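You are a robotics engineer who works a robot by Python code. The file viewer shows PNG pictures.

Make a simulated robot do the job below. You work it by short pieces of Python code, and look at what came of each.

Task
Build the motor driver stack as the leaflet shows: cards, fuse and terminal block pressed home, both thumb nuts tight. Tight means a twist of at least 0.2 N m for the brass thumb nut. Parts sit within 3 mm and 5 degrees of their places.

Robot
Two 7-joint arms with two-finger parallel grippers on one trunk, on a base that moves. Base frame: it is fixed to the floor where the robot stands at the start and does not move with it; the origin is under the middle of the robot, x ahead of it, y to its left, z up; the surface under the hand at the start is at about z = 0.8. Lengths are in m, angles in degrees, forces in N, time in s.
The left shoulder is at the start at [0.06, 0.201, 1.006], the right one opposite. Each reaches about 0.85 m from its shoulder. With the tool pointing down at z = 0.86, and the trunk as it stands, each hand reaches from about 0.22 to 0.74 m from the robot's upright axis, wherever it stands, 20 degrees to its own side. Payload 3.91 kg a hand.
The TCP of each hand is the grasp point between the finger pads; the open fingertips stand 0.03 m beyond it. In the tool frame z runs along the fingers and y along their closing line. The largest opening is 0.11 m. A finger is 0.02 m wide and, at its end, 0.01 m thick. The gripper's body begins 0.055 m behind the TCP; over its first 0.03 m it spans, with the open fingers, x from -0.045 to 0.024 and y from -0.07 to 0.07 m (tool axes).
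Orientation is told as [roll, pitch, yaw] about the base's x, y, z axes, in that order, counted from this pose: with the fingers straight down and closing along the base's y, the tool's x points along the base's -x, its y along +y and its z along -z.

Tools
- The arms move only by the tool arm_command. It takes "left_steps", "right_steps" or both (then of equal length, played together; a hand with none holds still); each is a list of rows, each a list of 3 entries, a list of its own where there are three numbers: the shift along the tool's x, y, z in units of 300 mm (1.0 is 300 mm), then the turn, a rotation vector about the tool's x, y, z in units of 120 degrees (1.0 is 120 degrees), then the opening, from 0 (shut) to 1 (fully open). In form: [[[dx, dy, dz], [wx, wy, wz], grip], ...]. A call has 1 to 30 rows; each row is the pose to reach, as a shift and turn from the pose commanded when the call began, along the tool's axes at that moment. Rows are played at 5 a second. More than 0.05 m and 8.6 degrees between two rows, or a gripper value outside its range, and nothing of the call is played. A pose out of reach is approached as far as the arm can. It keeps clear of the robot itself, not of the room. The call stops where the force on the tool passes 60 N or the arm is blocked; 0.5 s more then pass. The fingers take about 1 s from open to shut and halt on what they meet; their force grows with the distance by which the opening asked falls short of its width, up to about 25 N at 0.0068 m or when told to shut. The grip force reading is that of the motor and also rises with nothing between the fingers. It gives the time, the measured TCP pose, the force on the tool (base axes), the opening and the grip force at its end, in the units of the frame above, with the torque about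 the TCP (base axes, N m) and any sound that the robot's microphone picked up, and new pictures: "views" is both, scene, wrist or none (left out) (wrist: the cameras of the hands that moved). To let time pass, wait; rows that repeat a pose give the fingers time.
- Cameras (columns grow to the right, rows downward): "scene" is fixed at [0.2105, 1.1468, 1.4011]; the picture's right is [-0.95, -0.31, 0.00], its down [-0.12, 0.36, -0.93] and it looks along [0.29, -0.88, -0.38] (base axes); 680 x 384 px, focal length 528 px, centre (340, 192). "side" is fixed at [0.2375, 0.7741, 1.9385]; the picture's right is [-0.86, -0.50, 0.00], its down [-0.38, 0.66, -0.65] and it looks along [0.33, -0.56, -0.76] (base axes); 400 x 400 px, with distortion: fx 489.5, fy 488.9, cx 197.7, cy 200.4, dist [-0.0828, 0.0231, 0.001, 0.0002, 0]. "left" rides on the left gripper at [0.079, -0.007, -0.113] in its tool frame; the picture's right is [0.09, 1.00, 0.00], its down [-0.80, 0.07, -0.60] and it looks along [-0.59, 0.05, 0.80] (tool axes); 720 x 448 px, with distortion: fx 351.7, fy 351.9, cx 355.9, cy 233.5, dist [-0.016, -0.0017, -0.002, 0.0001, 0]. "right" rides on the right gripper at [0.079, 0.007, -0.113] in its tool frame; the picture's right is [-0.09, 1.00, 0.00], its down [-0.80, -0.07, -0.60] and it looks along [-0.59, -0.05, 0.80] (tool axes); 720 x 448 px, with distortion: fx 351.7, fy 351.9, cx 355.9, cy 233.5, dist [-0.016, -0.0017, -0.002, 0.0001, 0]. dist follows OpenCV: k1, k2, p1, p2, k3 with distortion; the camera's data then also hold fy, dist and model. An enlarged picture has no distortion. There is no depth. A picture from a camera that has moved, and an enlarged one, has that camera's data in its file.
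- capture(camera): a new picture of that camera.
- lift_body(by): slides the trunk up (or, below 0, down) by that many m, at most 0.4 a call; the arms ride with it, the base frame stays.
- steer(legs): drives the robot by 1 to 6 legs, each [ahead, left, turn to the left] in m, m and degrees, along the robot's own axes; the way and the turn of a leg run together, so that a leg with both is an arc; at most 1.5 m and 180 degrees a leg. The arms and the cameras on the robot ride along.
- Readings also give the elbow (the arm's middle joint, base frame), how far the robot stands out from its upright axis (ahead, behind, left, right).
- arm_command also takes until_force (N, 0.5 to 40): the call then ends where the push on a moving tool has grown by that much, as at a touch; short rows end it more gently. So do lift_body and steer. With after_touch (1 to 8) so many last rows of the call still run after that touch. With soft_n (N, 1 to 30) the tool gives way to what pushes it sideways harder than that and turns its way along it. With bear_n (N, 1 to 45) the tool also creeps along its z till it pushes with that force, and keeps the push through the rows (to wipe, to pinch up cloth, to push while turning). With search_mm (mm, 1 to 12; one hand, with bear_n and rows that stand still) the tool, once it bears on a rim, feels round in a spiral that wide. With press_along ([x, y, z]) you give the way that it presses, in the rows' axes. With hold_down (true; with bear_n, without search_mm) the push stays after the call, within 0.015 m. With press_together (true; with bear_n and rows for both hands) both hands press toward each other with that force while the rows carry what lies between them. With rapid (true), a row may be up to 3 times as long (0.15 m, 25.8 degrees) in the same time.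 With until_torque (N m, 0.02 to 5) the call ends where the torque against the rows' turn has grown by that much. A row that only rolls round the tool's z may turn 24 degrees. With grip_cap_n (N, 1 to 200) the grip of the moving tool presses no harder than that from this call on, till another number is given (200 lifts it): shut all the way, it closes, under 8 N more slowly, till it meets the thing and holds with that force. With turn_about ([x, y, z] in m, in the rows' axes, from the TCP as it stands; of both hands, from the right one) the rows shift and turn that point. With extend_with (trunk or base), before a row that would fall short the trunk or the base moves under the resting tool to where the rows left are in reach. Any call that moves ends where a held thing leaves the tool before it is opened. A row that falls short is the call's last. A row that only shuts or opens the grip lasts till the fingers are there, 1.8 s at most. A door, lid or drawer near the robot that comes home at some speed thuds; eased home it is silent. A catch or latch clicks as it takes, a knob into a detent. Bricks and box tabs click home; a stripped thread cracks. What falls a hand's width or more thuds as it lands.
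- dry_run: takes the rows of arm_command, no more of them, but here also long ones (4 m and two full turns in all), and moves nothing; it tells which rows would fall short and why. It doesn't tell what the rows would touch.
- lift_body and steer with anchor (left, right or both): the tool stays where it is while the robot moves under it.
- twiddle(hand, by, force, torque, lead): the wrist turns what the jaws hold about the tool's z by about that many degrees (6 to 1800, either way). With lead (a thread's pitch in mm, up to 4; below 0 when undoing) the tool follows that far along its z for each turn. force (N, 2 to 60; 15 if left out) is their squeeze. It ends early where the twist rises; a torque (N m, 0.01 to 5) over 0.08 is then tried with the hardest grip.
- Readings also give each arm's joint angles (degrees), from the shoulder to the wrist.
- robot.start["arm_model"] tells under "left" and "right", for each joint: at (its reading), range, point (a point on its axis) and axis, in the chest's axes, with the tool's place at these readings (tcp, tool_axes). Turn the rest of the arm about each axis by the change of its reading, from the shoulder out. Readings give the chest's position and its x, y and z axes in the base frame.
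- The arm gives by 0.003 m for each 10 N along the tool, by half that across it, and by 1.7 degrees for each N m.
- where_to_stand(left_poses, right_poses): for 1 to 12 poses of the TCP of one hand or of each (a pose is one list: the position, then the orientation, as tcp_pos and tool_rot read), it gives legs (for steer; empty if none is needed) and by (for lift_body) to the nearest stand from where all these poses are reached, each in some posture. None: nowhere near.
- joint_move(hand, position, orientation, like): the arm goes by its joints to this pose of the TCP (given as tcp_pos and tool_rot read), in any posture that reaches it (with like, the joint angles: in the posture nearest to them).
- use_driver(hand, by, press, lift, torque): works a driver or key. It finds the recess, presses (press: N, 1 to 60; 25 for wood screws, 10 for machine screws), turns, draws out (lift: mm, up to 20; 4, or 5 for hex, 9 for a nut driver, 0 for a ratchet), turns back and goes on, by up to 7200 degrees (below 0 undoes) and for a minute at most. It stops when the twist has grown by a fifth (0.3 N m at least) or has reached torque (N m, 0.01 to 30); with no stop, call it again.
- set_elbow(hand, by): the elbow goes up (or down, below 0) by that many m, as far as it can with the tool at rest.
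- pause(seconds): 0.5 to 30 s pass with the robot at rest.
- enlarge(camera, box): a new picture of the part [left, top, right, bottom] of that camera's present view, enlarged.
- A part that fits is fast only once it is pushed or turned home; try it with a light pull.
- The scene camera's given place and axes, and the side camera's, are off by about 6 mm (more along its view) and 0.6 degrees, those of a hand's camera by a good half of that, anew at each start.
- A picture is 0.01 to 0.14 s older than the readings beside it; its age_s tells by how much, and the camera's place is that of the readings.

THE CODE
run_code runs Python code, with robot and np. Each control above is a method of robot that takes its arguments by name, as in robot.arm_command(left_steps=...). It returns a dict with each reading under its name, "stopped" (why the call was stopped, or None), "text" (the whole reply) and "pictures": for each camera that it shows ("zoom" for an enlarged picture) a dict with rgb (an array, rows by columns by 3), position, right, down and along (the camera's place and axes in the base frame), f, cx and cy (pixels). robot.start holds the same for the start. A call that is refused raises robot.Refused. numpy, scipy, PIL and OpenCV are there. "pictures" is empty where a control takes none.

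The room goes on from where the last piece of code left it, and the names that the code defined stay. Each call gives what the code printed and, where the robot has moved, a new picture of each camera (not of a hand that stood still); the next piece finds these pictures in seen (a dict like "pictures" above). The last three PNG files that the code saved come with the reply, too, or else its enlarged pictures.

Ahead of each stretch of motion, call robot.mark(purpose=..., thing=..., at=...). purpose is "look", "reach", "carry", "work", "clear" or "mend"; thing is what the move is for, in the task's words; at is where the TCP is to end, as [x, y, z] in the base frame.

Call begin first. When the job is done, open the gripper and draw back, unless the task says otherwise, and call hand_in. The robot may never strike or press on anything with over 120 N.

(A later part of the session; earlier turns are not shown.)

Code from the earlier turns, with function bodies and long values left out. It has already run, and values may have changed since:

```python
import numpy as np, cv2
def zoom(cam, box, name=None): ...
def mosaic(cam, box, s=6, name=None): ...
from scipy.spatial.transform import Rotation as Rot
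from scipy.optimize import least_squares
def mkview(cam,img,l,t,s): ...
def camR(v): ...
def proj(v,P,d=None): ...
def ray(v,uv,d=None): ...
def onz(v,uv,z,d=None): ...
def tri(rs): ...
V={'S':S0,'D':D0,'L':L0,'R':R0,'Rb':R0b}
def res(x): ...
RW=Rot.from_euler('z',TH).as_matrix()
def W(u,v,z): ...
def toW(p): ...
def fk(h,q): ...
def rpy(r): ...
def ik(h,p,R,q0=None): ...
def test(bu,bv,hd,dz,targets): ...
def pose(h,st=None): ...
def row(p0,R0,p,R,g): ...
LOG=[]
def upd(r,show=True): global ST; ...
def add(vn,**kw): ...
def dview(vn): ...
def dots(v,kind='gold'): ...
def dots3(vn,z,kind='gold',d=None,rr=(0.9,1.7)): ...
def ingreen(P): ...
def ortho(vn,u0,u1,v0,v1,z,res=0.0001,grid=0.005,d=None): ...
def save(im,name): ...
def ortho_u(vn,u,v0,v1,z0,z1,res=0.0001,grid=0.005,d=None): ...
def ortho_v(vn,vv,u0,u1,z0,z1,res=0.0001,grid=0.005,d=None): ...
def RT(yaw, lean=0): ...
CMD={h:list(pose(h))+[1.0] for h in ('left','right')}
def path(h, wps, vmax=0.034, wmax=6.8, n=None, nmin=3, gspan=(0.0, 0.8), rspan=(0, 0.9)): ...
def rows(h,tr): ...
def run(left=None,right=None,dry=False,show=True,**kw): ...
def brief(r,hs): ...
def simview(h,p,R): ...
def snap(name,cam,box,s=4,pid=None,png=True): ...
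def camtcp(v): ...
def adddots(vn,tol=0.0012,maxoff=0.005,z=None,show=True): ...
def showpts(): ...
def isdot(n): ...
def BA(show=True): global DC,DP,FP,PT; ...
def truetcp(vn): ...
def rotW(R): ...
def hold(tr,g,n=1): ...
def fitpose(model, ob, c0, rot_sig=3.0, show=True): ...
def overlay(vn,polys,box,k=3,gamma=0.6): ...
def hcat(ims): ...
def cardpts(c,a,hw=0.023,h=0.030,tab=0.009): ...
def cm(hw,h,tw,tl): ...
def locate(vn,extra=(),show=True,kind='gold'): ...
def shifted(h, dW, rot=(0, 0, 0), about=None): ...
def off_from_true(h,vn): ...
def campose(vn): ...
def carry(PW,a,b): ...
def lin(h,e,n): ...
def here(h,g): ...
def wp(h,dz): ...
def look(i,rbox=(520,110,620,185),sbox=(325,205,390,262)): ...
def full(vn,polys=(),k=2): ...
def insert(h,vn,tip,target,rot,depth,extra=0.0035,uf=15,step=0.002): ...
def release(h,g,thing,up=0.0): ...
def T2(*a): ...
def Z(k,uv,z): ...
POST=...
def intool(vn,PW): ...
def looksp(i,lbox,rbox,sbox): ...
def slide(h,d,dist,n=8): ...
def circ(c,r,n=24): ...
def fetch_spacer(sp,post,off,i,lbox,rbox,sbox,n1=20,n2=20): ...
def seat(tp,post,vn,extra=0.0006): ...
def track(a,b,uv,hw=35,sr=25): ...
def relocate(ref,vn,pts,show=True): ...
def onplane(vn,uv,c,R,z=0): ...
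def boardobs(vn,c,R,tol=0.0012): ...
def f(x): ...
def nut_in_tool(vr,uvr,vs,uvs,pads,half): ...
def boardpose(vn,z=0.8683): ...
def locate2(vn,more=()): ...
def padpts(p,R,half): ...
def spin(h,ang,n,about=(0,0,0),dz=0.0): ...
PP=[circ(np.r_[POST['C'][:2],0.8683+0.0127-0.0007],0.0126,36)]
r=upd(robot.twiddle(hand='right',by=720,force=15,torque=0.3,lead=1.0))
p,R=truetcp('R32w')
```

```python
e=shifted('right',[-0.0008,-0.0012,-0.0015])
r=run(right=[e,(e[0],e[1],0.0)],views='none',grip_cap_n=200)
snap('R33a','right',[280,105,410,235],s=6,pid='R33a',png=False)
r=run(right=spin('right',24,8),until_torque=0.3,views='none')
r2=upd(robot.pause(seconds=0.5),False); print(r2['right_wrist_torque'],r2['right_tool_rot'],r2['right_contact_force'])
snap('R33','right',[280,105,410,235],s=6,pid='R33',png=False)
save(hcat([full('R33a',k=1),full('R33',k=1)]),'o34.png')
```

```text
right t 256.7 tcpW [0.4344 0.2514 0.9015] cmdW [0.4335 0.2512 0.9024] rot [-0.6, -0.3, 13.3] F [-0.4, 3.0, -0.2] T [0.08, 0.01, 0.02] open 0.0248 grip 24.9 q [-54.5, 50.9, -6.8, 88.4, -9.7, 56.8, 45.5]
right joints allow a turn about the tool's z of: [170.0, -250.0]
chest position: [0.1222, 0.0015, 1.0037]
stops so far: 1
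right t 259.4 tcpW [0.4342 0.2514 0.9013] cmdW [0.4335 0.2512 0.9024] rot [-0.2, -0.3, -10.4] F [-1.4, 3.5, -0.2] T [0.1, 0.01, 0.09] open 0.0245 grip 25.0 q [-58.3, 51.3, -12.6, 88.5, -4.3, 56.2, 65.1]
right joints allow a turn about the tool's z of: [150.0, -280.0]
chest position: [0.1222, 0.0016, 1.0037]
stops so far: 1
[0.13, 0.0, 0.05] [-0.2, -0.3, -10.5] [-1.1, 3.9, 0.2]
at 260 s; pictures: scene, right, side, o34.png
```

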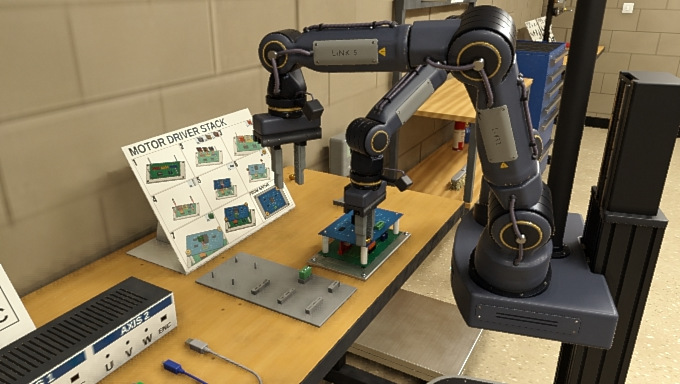

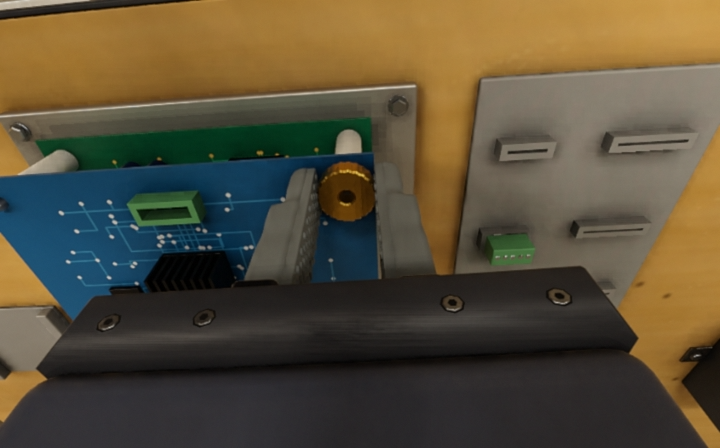

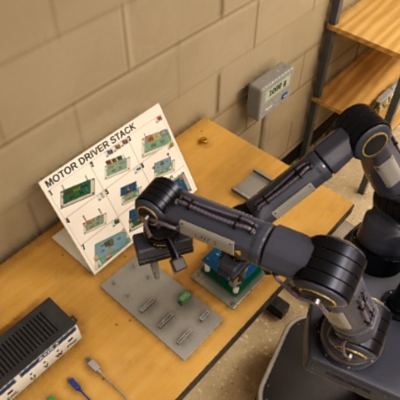

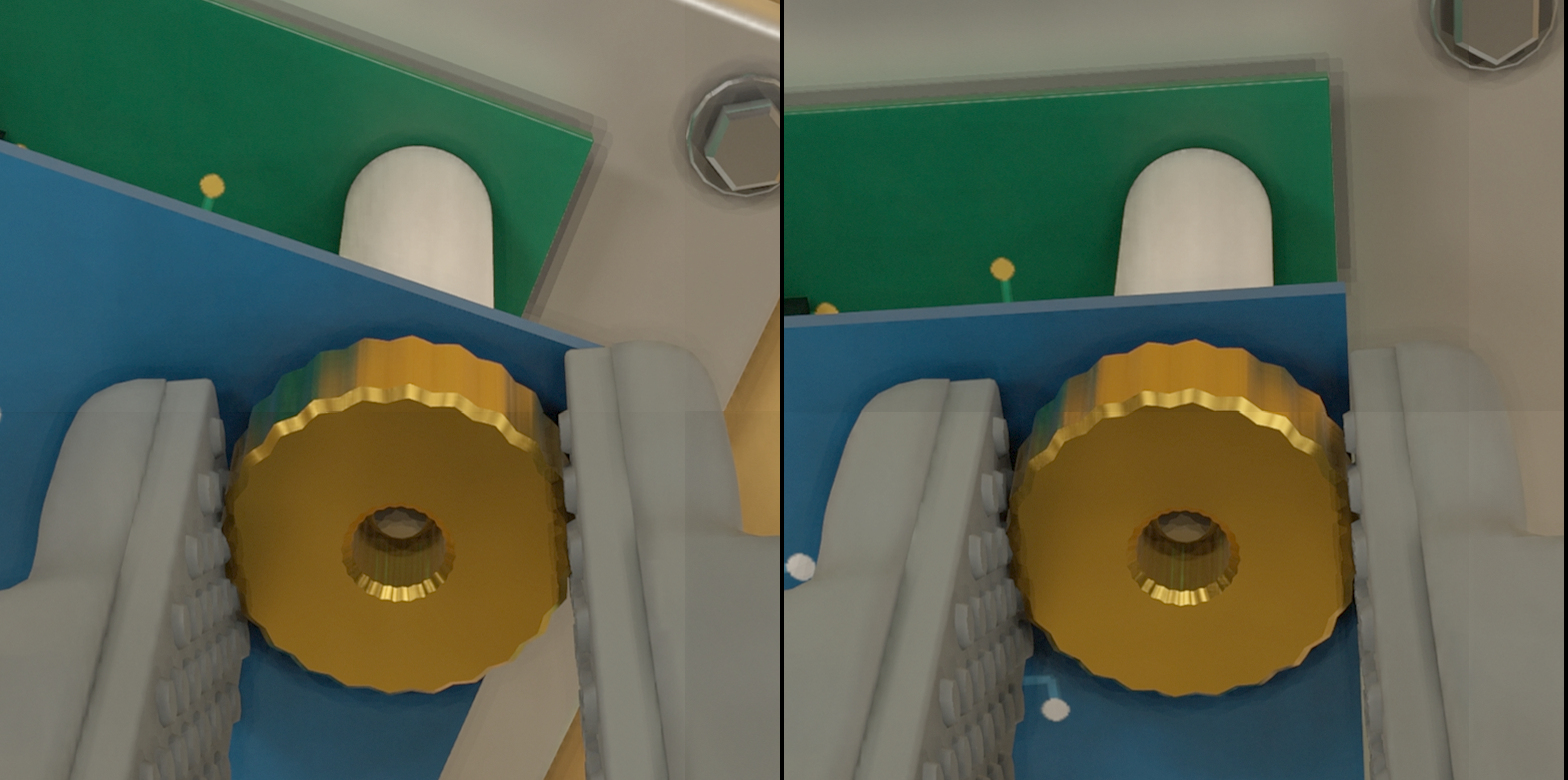

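```python
def polar(vn,uv,r0=0.0105,r1=0.0140,zt=0.0200):
    v=V[vn]; p,R=truetcp(vn); o,w=ray(v,uv,dview(vn)); o=(o-p)@R; w=w@R; n=o+w*(zt-o[2])/w[2]
    A,Rr=np.meshgrid(np.radians(np.arange(0,360,0.25)),np.linspace(r0,r1,70))
    P=np.stack([n[0]+Rr*np.cos(A),n[1]+Rr*np.sin(A),np.full_like(A,zt+0.0004)],-1)@R.T+p
    q=proj(v,P,dview(vn)).astype(np.float32); return cv2.remap(v['rgb'],q[...,0],q[...,1],cv2.INTER_CUBIC)
def enh(vn):
    g=cv2.cvtColor(V[vn]['rgb'][380:710,220:580],cv2.COLOR_RGB2GRAY).astype(np.float32)
    d=cv2.GaussianBlur(g,(0,0),1.5)-cv2.GaussianBlur(g,(0,0),12)
    return cv2.resize(np.repeat(np.clip(128+d*30,0,255).astype(np.uint8)[...,None],3,2),None,fx=2,fy=2)
a=np.vstack([polar('R33a',(398,554)),polar('R33',(400,558))]); b=hcat([enh('R33a'),enh('R33')])
save(np.vstack([np.pad(a,((0,0),(0,b.shape[1]-a.shape[1]),(0,0))),b]),'o35.png')
```

```text
at 260 s; pictures: o35.png
```

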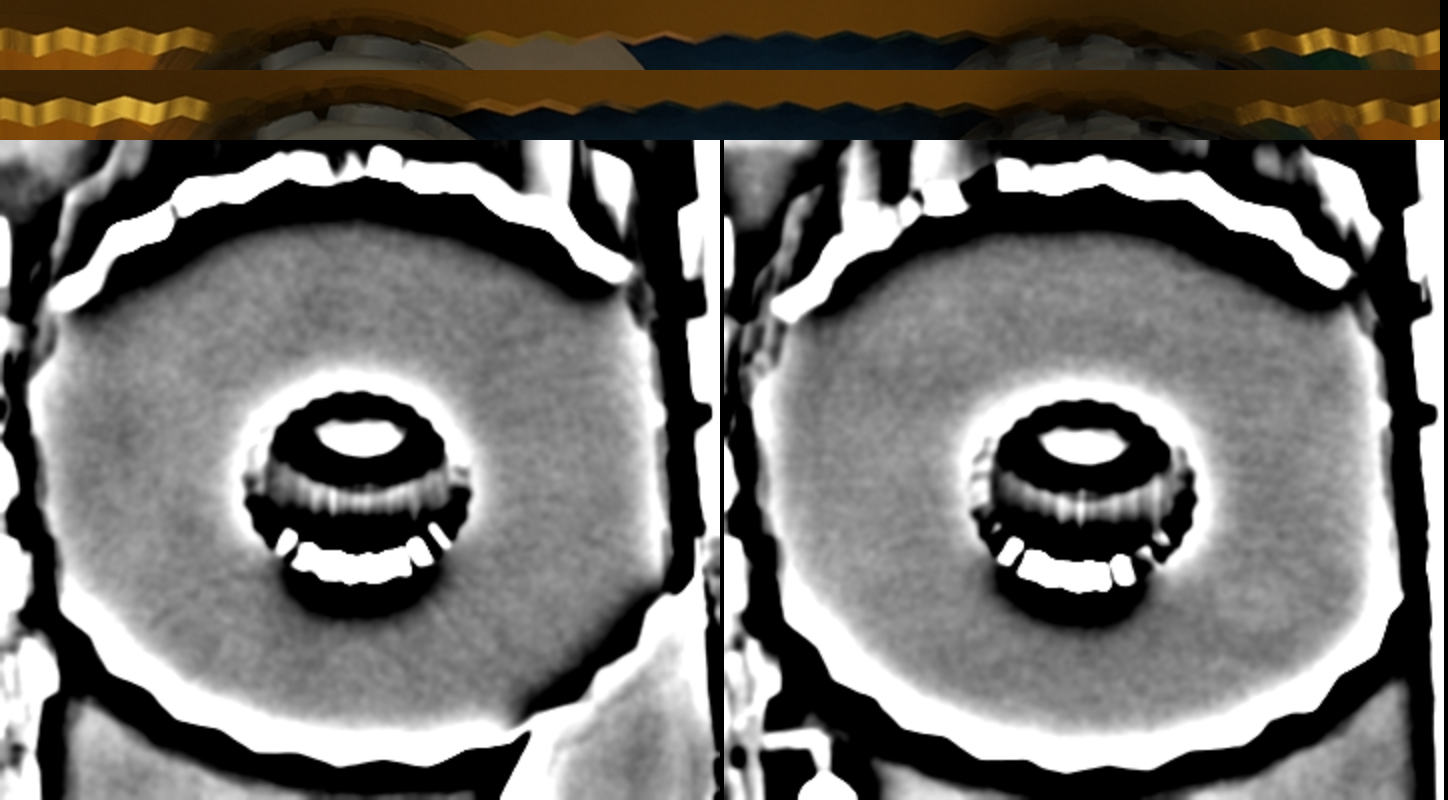

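```python
c0=shifted('right',[-0.0002,0.0005,0])
tr=[(c0[0]+(p_-CMD['right'][0]),R_,g_) for p_,R_,g_ in spin('right',120,30,dz=0.0002)]
r=run(right=tr,until_torque=0.25,views='none')
snap('R34','right',[280,105,410,235],s=6,pid='R34',png=False)
save(np.vstack([polar('R33',(400,558)),polar('R34',(400,558))]),'o36.png'); save(V['R34']['rgb'],'o37.png')
```

```text
right t 268.8 tcpW [0.4345 0.2514 0.9016] cmdW [0.4333 0.2517 0.9022] rot [0.6, 0.0, -130.8] F [0.6, -1.7, 0.2] T [-0.1, -0.04, 0.1] open 0.024 grip 24.7 q [-77.2, 59.7, -43.1, 88.5, 25.7, 59.6, 163.6]
right joints allow a turn about the tool's z of: [30.0, -360.0]
chest position: [0.1215, 0.0015, 1.0058]
stops so far: 1
at 269 s; pictures: scene, right, side, o36.png, o37.png
```

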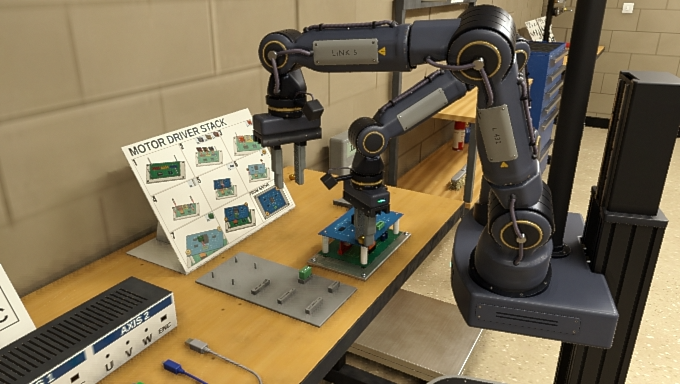

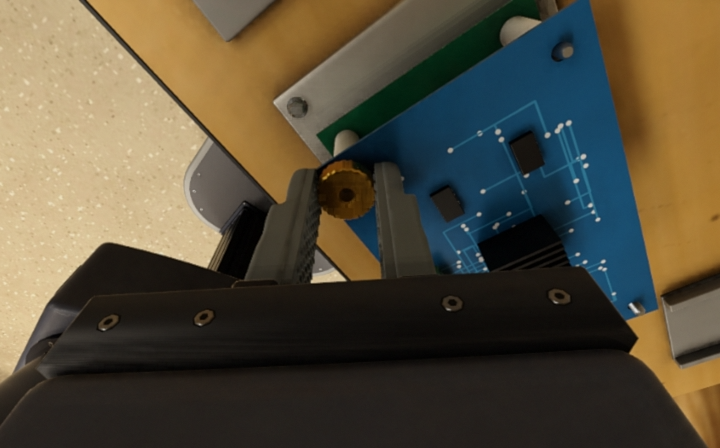

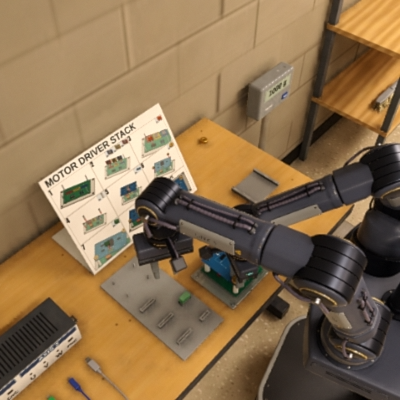

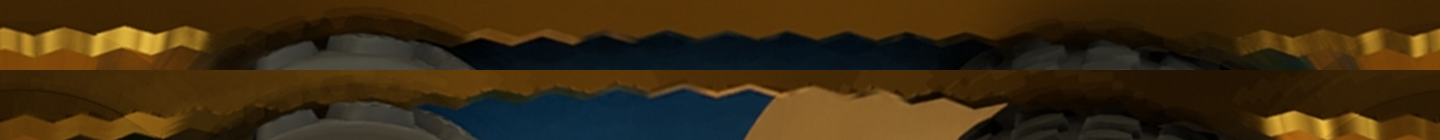

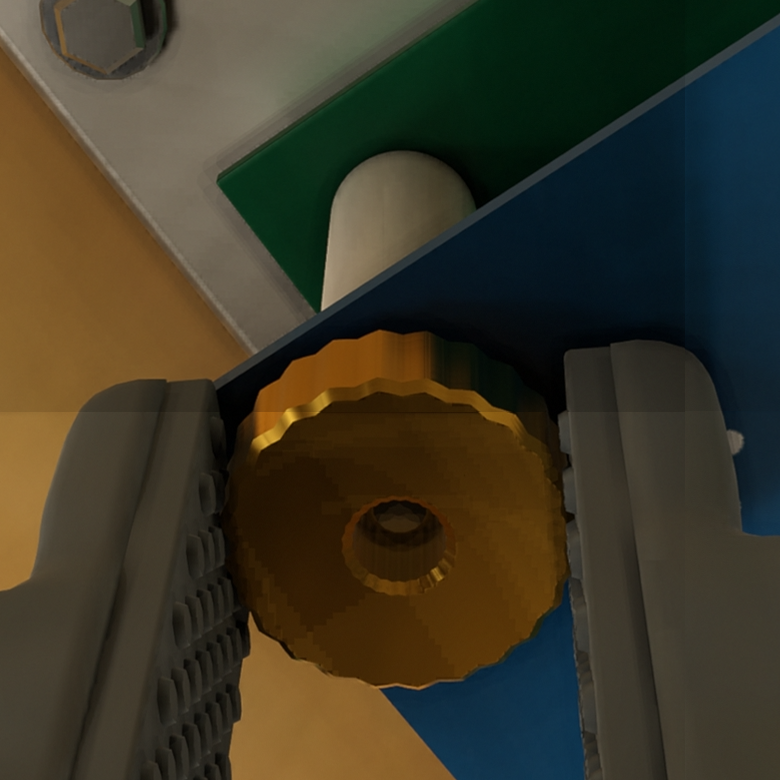

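```python
print(robot.capture(camera='side').keys())
CMD['right'][2]=0.0
snap('R34w','right',[100,0,620,280],s=2,pid='R34',png=False); locate2('R34w')
def nutfit(vn,uv0,post,zt=0.881):
    # far rim of the nut's top: radius profile against the angle in the work frame
    v=V[vn]; c=Z(vn,uv0,zt); p,R=truetcp(vn); far=np.degrees(np.arctan2(*toW(-R[:,0])[[1,0]]))
    A=np.radians(far+np.arange(-50,50,0.25)); rs=np.linspace(0.0113,0.0140,110)
    AA,RR_=np.meshgrid(A,rs); P=np.stack([c[0]+RR_*np.cos(AA),c[1]+RR_*np.sin(AA),np.full_like(AA,zt-0.0005)],-1)@RW.T
    q=proj(v,P,dview(vn)).astype(np.float32); im=cv2.remap(v['rgb'],q[...,0],q[...,1],cv2.INTER_CUBIC).astype(float)
    sat=(im[...,0]-im[...,2])/(im.sum(-1)+5); sat=cv2.GaussianBlur(sat,(0,0),1.5)
    e=rs[np.argmin(np.gradient(sat,axis=0)[3:-3],axis=0)+3]
    M=np.stack([np.ones_like(A),np.cos(A),np.sin(A),np.cos(24*A),np.sin(24*A)],1)
    s=least_squares(lambda k:(M@k-e)*1e4,np.linalg.lstsq(M,e,rcond=None)[0],loss='soft_l1',x_scale=1e-4); k=s.x
    ph=np.degrees(np.arctan2(k[4],k[3]))/24%15
    o,w=ray(v,uv0,dview(vn)); o=toW(o); w=toW(w); t=((POST[post][:2]-o[:2])@w[:2])/(w[:2]@w[:2])
    print(vn,'tool yaw %.1f'%rotW(R)[2],'knurl phase %.1f'%ph,'amp %.2f'%(np.hypot(k[3],k[4])*1000),'top on axis',(o+t*w).round(4))
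    return ph
for vn,uv in [('R29',(401,563)),('R31',(395,547)),('R32',(389,535)),('R33a',(398,554)),('R33',(400,558)),('R34',(399,547))]: nutfit(vn,uv,'C',0.885 if vn=='R29' else 0.881)
```

```text
dict_keys(['stopped', 'text', 'taken', 'pictures'])
R34w 12 pts rms 0.15 dp [-0.13  0.    0.63] [-0.02 -0.04 -0.2 ]
12 white
R29 tool yaw 0.1 knurl phase 2.9 amp 0.19 top on axis [0.435  0.2501 0.8854]
R31 tool yaw -130.6 knurl phase 2.4 amp 0.17 top on axis [0.4351 0.2501 0.8819]
R32 tool yaw 24.8 knurl phase 1.1 amp 0.16 top on axis [0.435  0.2502 0.8819]
R33a tool yaw 24.8 knurl phase 0.8 amp 0.17 top on axis [0.4349 0.2505 0.8833]
R33 tool yaw 0.9 knurl phase 7.1 amp 0.17 top on axis [0.4352 0.2518 0.8813]
R34 tool yaw -119.2 knurl phase 1.8 amp 0.17 top on axis [0.4349 0.2502 0.8808]
at 269 s; pictures: 502_zoom.png, 503_zoom.png, 504_zoom.png
```

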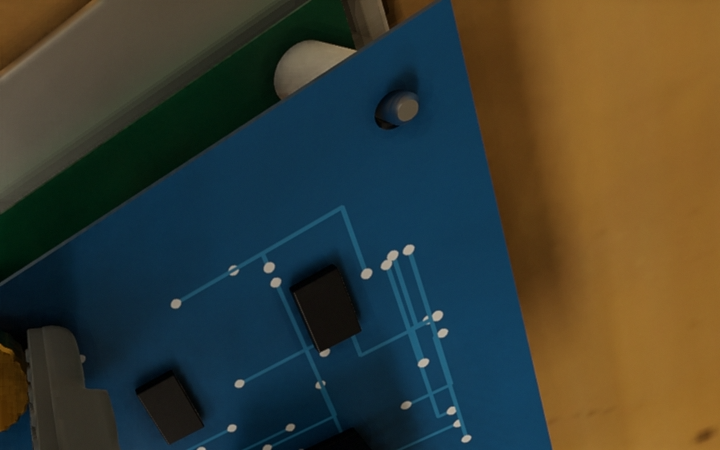

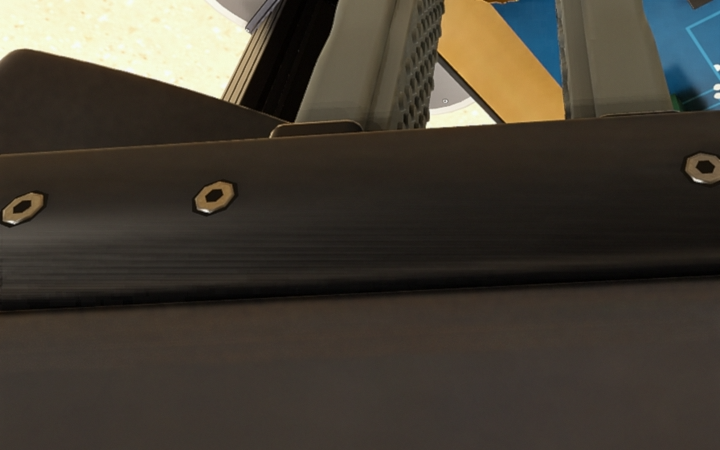

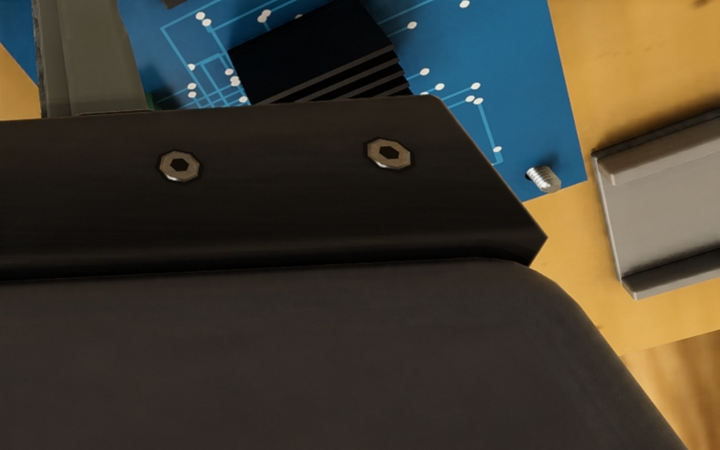

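```python
p0,R0_,_=CMD['right']; pc=p0+W(0.0001,0.0,-0.0002)
tr=[(p0,R0_,0.30)]+[(pc,R0_@Rot.from_euler('z',-a,degrees=True).as_matrix(),0.30) for a in (8,30,52,74,96,118,134,140)]
r=run(right=hold(tr,0.0,1),views='none')
snap('R35w','right',[0,40,360,280],s=3,pid='R35',png=False); locate2('R35w')
snap('R35','right',[280,105,410,235],s=6,pid='R35',png=False)
r=run(right=spin('right',52,20),until_torque=0.22,views='none')
snap('R36w','right',[60,40,420,280],s=3,pid='R36',png=False); locate2('R36w')
snap('R36','right',[280,105,410,235],s=6,pid='R36',png=False)
save(hcat([full('R35',k=1),full('R36',k=1)]),'o38.png')
```

```text
right t 271.7 tcpW [0.434  0.2513 0.9014] cmdW [0.4334 0.2517 0.902 ] rot [-0.5, -0.1, 9.3] F [0.4, 1.2, 1.1] T [0.06, -0.01, 0.02] open 0.024 grip 25.2 q [-55.8, 51.1, -8.7, 88.5, -8.0, 56.4, 48.3]
right joints allow a turn about the tool's z of: [170.0, -250.0]
chest position: [0.1216, 0.0016, 1.0058]
stops so far: 1
R35w 38 pts rms 0.39 dp [-0.96 -0.9  -0.1 ] [-0.05  0.18 -0.05]
35 white
right t 278.0 tcpW [0.4343 0.2516 0.901 ] cmdW [0.4334 0.2517 0.902 ] rot [0.1, -0.5, -42.6] F [0.3, 1.1, 0.5] T [0.03, 0.0, 0.11] open 0.0242 grip 25.2 q [-64.1, 52.9, -21.4, 88.5, 4.0, 56.0, 91.2]
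right joints allow a turn about the tool's z of: [120.0, -310.0]
chest position: [0.1216, 0.0016, 1.0058]
stops so far: 1
Traceback (most recent call last):
  File "code68", line 13, in locate2
    locate(vn,extra=[(RW@(cF+RF@np.array(TB[n])),np.array(uv)) for k,n,uv,sg in ob_]+list(more))
    ~~~~~~^^^^^^^^^^^^^^^^^^^^^^^^^^^^^^^^^^^^^^^^^^^^^^^^^^^^^^^^^^^^^^^^^^^^^^^^^^^^^^^^^^^^^^
  File "code29", line 19, in locate
    s=least_squares(f,np.zeros(6),x_scale=1e-3,loss='soft_l1',f_scale=2); DP[v['pid']]=s.x
  File "code29", line 18, in <lambda>
    f=lambda d: np.r_[((proj(v,P,dc+d)-U)/0.4).ravel(),d[:3]/0.0007,d[3:]/np.radians(0.1)]
                        ~~~~^^^^^^^^^^
  File "code5", line 16, in proj
    q=(np.asarray(P)-c)@R
       ~~~~~~~~~~~~~^~
ValueError: operands could not be broadcast together with shapes (0,) (3,)
at 278 s; pictures: scene, right, side, 516_zoom.png, 517_zoom.png, 518_zoom.png
```

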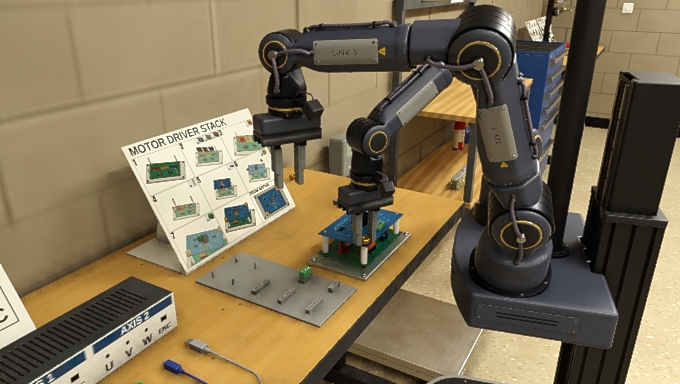

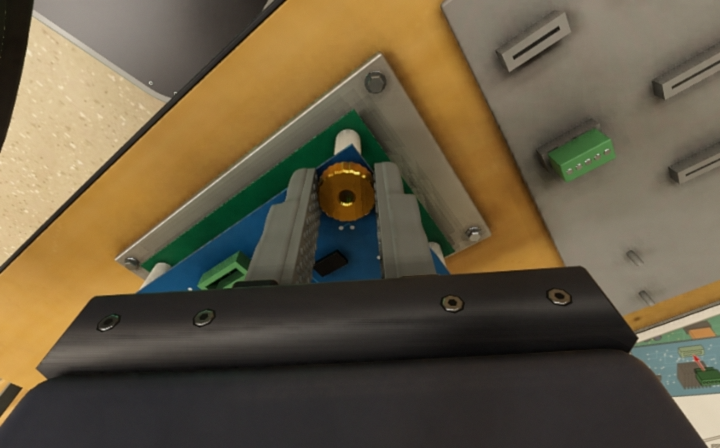

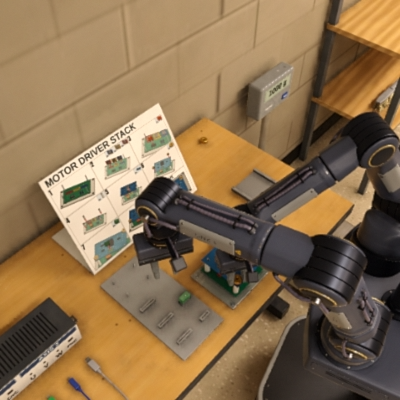

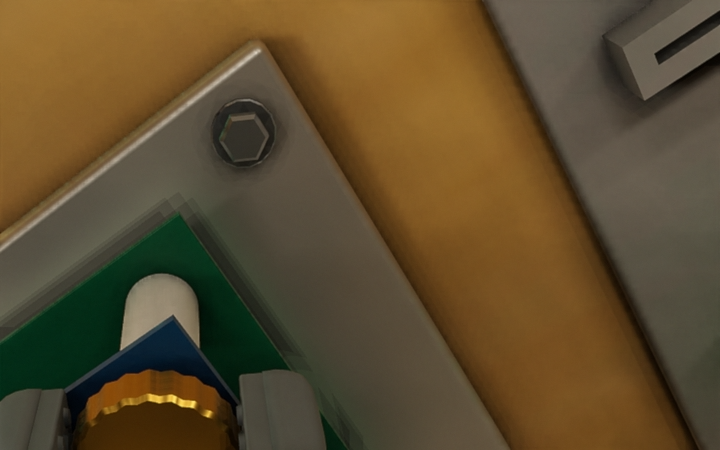

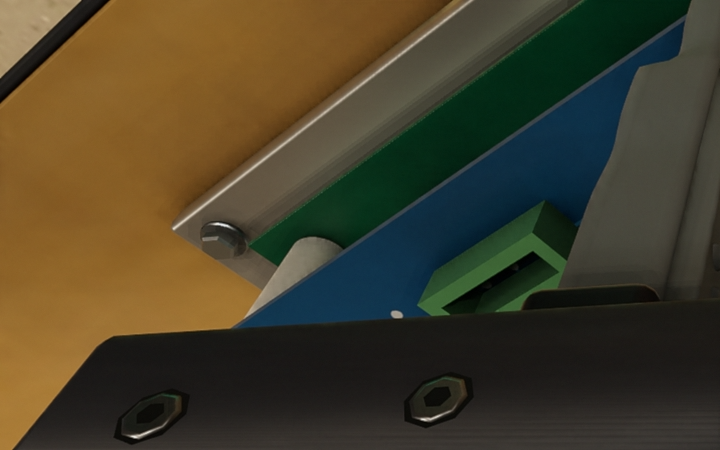

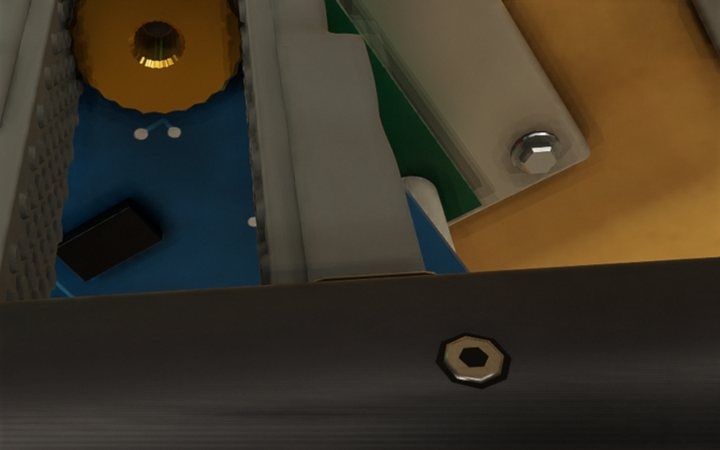

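```python
snap('R36','right',[280,105,410,235],s=6,pid='R36',png=False)
def holec(vn,ref='R33',uv=(400,558)):
    return track(ref,vn,uv,hw=70,sr=25)
for vn in ('R35','R36'):
    uv,q=holec(vn); print(uv,q); nutfit(vn,tuple(uv),'C')
snap('S36','scene',[345,218,385,258],s=6,pid='S',png=False); V['S36']['cx']+=0.4; V['S36']['cy']+=1.3
save(hcat([full('R35',k=1),full('R36',k=1),overlay('S36',[],(60,80,180,190),k=5)]),'o38.png')
```

```text
[401.4273 558.7425] 0.885439
R35 tool yaw 20.9 knurl phase 1.6 amp 0.18 top on axis [0.4349 0.2505 0.8817]
[397.2772 557.6151] 0.8399104
R36 tool yaw -31.1 knurl phase 14.4 amp 0.17 top on axis [0.4356 0.2509 0.8805]
at 278 s; pictures: none, as the robot has not moved
```

```python
def tz(n=4,dt=0.5):
    out=[]
    for i in range(n):
        q=upd(robot.pause(seconds=dt),False); out.append(q['right_wrist_torque'][2])
    return out
print('standing',tz(3))
r=run(right=spin('right',6,2),until_torque=0.10,views='none')
print(r['stopped'],tz(2))
snap('R37','right',[280,105,410,235],s=6,pid='R37',png=False)
uv,q=holec('R37'); print(uv,q); nutfit('R37',tuple(uv),'C')
save(hcat([full('R36',k=1),full('R37',k=1)]),'o39.png')
```

```text
standing [0.09, 0.07, -0.01]
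right t 280.4 tcpW [0.4344 0.2515 0.9011] cmdW [0.4334 0.2517 0.902 ] rot [0.1, -0.5, -44.4] F [-0.2, 1.2, -0.2] T [0.05, -0.06, -0.12] open 0.0243 grip 24.9 q [-64.4, 53.0, -21.8, 88.5, 4.5, 56.0, 92.7]
right joints allow a turn about the tool's z of: [120.0, -310.0]
chest position: [0.1216, 0.0016, 1.0058]
stops so far: 1
stopped in row 2 (right hand): the torque grew by the amount asked; the commanded pose is now the measured one
stopped in row 2 (right hand): the torque grew by the amount asked; the commanded pose is now the measured one [-0.07, -0.04]
[398.6083 557.0643] 0.86299276
R37 tool yaw -32.8 knurl phase 14.3 amp 0.17 top on axis [0.4354 0.2507 0.8806]
at 281 s; pictures: scene, side, o39.png
```

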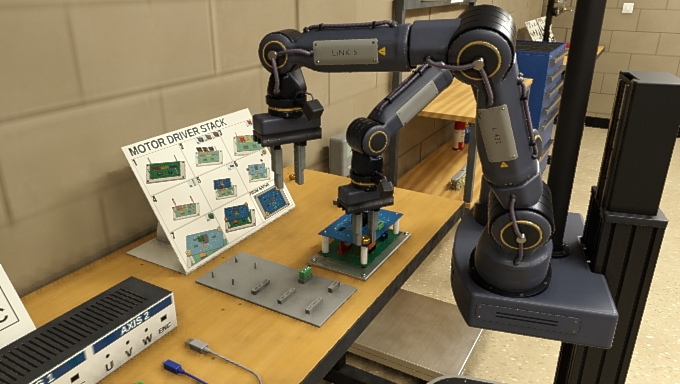

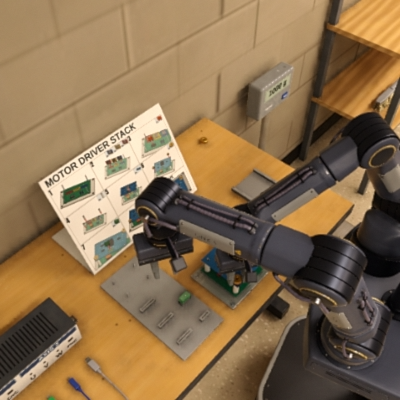

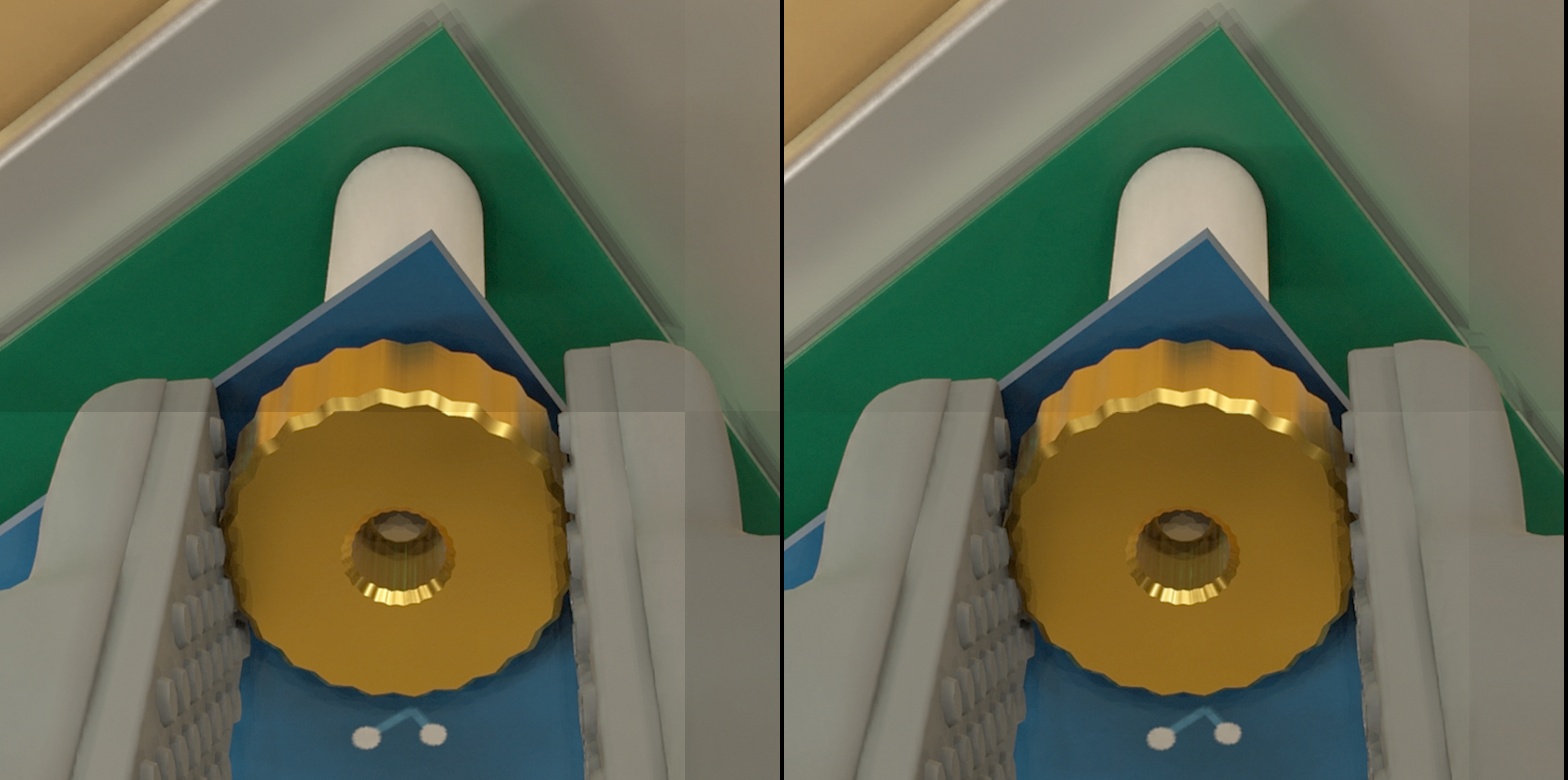

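```python
CMD['right']=[*pose('right'),0.0]
print('standing',tz(3))
r=run(right=spin('right',9,3),until_torque=0.19,views='none')
print(r['stopped'],tz(2))
snap('R38','right',[280,105,410,235],s=6,pid='R38',png=False)
uv,q=holec('R38'); print(uv,q); nutfit('R38',tuple(uv),'C')
save(full('R38',k=1),'o40.png')
```

```text
standing [-0.06, -0.05, -0.02]
right t 283.8 tcpW [0.4348 0.2513 0.9011] cmdW [0.4344 0.2515 0.9011] rot [0.1, -0.5, -46.9] F [-0.4, 1.1, -0.5] T [0.02, 0.03, -0.08] open 0.0243 grip 25.1 q [-64.6, 53.1, -22.4, 88.5, 5.1, 56.1, 94.7]
right joints allow a turn about the tool's z of: [110.0, -310.0]
chest position: [0.1216, 0.0016, 1.0058]
stops so far: 1
stopped in row 3 (right hand): the torque grew by the amount asked; the commanded pose is now the measured one
stopped in row 3 (right hand): the torque grew by the amount asked; the commanded pose is now the measured one [-0.04, -0.04]
[398.9188 552.2881] 0.8749366
R38 tool yaw -35.4 knurl phase 14.0 amp 0.16 top on axis [0.4348 0.25   0.8815]
at 285 s; pictures: scene, side, o40.png
```

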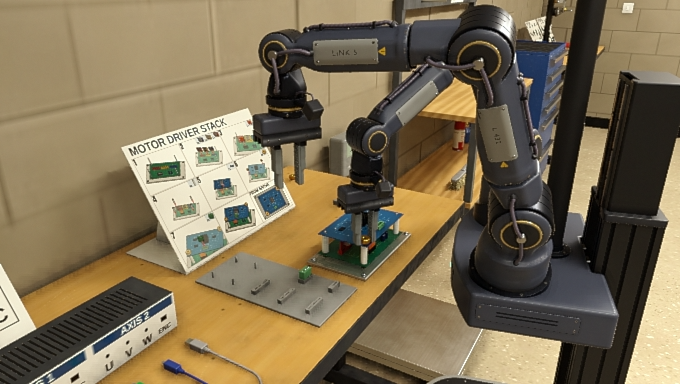

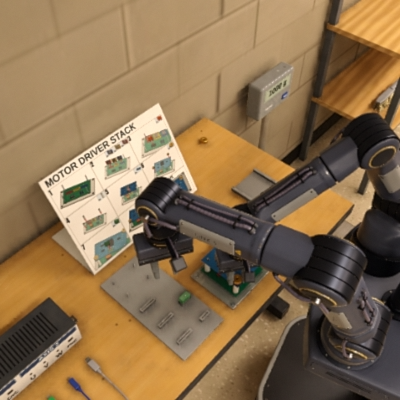

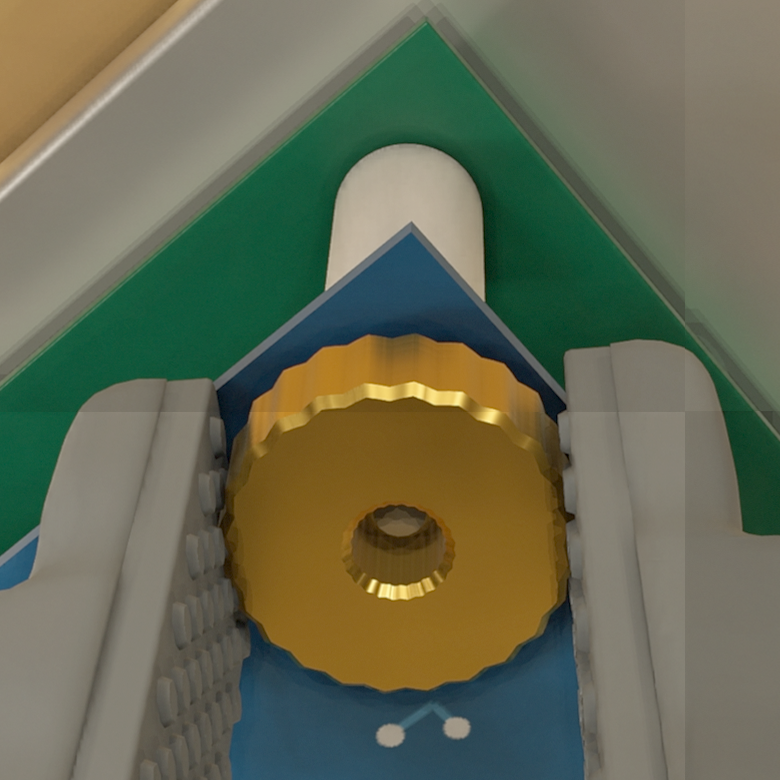

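```python
CMD['right']=[*pose('right'),0.0]
print('standing',tz(2))
r=run(right=spin('right',70,3),until_torque=0.28,views='none')
snap('R39','right',[280,105,410,235],s=6,pid='R39',png=False)
uv,q=holec('R39'); print(uv,q); nutfit('R39',tuple(uv),'C')
save(full('R39',k=1),'o41.png')
```

```text
standing [-0.02, -0.05]
right t 287.2 tcpW [0.4347 0.2517 0.901 ] cmdW [0.4348 0.2513 0.9011] rot [0.3, 0.0, -116.5] F [-1.9, 1.0, 1.3] T [0.03, 0.05, 0.08] open 0.0247 grip 25.1 q [-74.8, 58.2, -39.1, 88.4, 21.8, 58.6, 152.1]
right joints allow a turn about the tool's z of: [40.0, -360.0]
chest position: [0.1212, 0.0017, 1.0058]
stops so far: 1
[411.6369 555.8608] 0.63545024
R39 tool yaw -105.2 knurl phase 14.8 amp 0.17 top on axis [0.4367 0.2495 0.8772]
at 287 s; pictures: scene, right, side, o41.png
```

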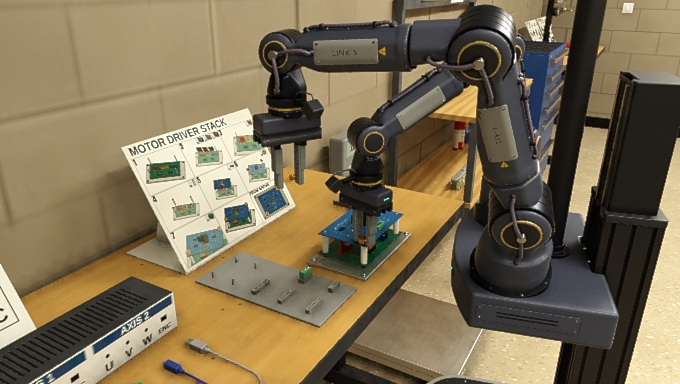

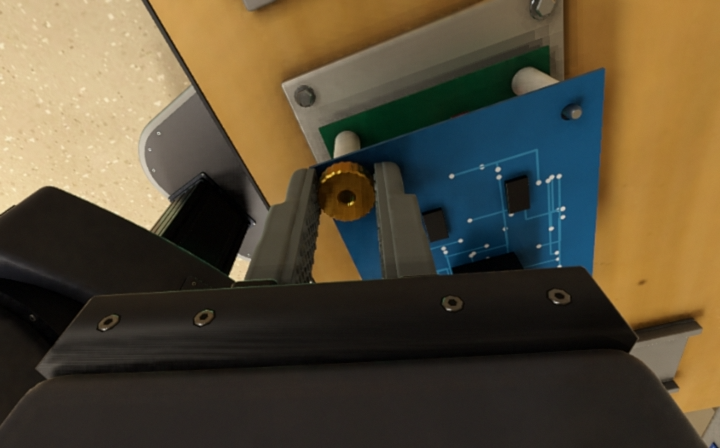

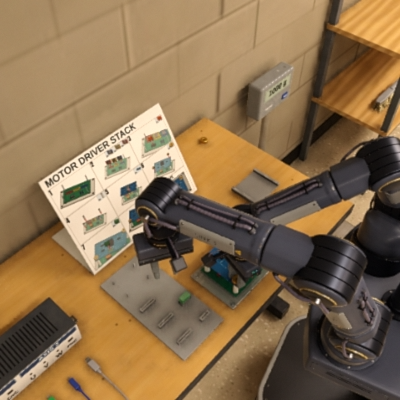

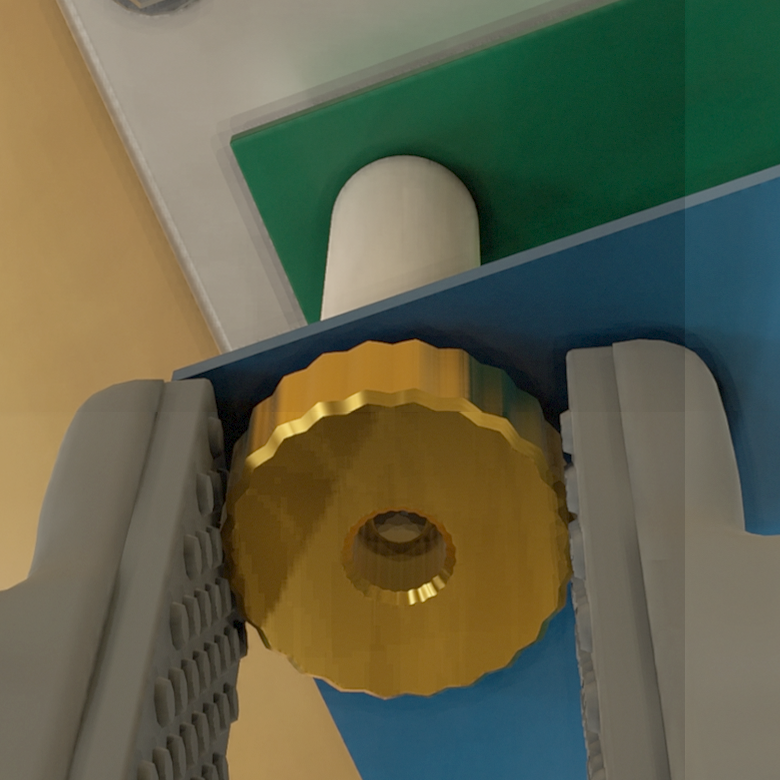

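```python
nutfit('R39',(399,559),'C')
for q in LOG[-32:]:
    if 'right_wrist_torque' in q: print(q['t'],q['right_tool_rot'][2],q['right_opening'],q['right_finger_force'],q['right_wrist_torque'],q['right_contact_force'])
```

```text
R39 tool yaw -105.2 knurl phase 3.7 amp 0.18 top on axis [0.4358 0.2499 0.8777]
121.2 -11.6 0.0336 24.9 [-0.01, -0.02, -0.03] [1.3, -0.3, -1.1]
123.1 -11.4 0.0336 24.7 [-0.23, 0.2, -0.05] [0.8, 0.5, 3.3]
124.2 -11.4 0.0464 0.1 [0.02, -0.03, -0.01] [0.5, 0.5, -0.3]
127.9 -11.5 0.0407 0.1 [0.0, -0.02, 0.02] [0.8, 0.3, 0.2]
129.6 -11.4 0.0242 25.1 [-0.01, 0.01, 0.01] [0.0, -0.8, -0.1]
134.2 -11.4 0.0245 25.5 [-0.01, 0.01, -0.01] [-0.2, -0.1, -1.2]
136.0 -11.4 0.0245 24.9 [0.04, -0.02, 0.01] [1.4, 0.6, 1.4]
139.4 -131.2 0.0245 25.2 [0.07, -0.04, 0.05] [4.3, 2.6, 3.1]
142.7 -11.4 0.0332 0.1 [0.02, -0.01, 0.01] [0.2, -0.3, 0.0]
201.7 -142.2 0.0384 0.0 [-0.01, 0.0, 0.04] [0.8, 0.9, -0.2]
255.8 13.3 0.0385 0.2 [0.03, -0.01, -0.03] [0.6, 0.2, -0.1]
256.7 13.3 0.0248 24.9 [0.08, 0.01, 0.02] [-0.4, 3.0, -0.2]
259.4 -10.4 0.0245 25.0 [0.1, 0.01, 0.09] [-1.4, 3.5, -0.2]
259.9 -10.5 0.0245 25.2 [0.13, 0.0, 0.05] [-1.1, 3.9, 0.2]
268.8 -130.8 0.024 24.7 [-0.1, -0.04, 0.1] [0.6, -1.7, 0.2]
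271.7 9.3 0.024 25.2 [0.06, -0.01, 0.02] [0.4, 1.2, 1.1]
278.0 -42.6 0.0242 25.2 [0.03, 0.0, 0.11] [0.3, 1.1, 0.5]
278.5 -42.7 0.0243 24.8 [0.0, 0.0, 0.09] [-0.1, 0.3, -0.5]
279.0 -42.7 0.0243 25.3 [0.01, -0.03, 0.07] [0.0, 0.0, 0.2]
279.5 -42.7 0.0243 25.1 [0.08, -0.07, -0.01] [-0.8, 0.0, 0.4]
280.4 -44.4 0.0243 24.9 [0.05, -0.06, -0.12] [-0.2, 1.2, -0.2]
280.9 -44.3 0.0243 24.8 [0.04, 0.03, -0.07] [0.0, 0.6, -0.1]
281.4 -44.3 0.0243 25.4 [0.05, 0.01, -0.04] [0.3, 0.5, -0.3]
281.9 -44.3 0.0243 25.0 [0.01, -0.02, -0.06] [0.9, 0.5, -0.5]
282.4 -44.3 0.0243 25.2 [0.03, 0.0, -0.05] [0.6, 0.8, -0.1]
282.9 -44.3 0.0243 24.7 [0.08, 0.01, -0.02] [-0.2, 0.9, -0.1]
283.8 -46.9 0.0243 25.1 [0.02, 0.03, -0.08] [-0.4, 1.1, -0.5]
284.4 -46.9 0.0243 25.1 [0.04, 0.02, -0.04] [-0.6, 1.7, 0.1]
284.9 -46.9 0.0243 25.2 [0.04, 0.01, -0.04] [-1.0, 1.5, -0.8]
285.4 -46.9 0.0243 24.6 [0.02, 0.04, -0.02] [-1.4, 0.9, 1.0]
285.9 -46.8 0.0243 25.3 [0.05, -0.01, -0.05] [-1.1, 1.7, 0.8]
287.2 -116.5 0.0247 25.1 [0.03, 0.05, 0.08] [-1.9, 1.0, 1.3]
at 287 s; pictures: none, as the robot has not moved
```

```python
snap('R39w','right',[100,0,620,280],s=2,pid='R39',png=False); locate2('R39w'); nutfit('R39',(399,559),'C')
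snap('S39','scene',[345,218,385,258],s=6,pid='S',png=False); V['S39']['cx']+=0.4; V['S39']['cy']+=1.3
def crop(vn,box,k,g=0.6):
    im=overlay(vn,[],box,k=k,gamma=g)
    for y in range(0,im.shape[0],k*10): cv2.line(im,(0,y),(15,y),(255,0,255),1); cv2.line(im,(im.shape[1]-15,y),(im.shape[1],y),(255,0,255),1)
    return im
a=hcat([crop(k,(70,95,170,175),5) for k in ('S31','S36','S39')])
b=hcat([crop(k,(x-83,y-83,x+83,y+83),3,0.5) for k,(x,y) in (('R31',(395,547)),('R34',(399,547)),('R39',(399,559)))])
save(np.vstack([a[:,:1500],b[:,:1500]]),'o42.png')
```

```text
R39w 7 pts rms 0.28 dp [-0.89  1.34 -0.41] [-0.07  0.04 -0.22]
7 white
R39 tool yaw -105.0 knurl phase 3.9 amp 0.18 top on axis [0.435  0.2502 0.8806]
at 287 s; pictures: o42.png
```

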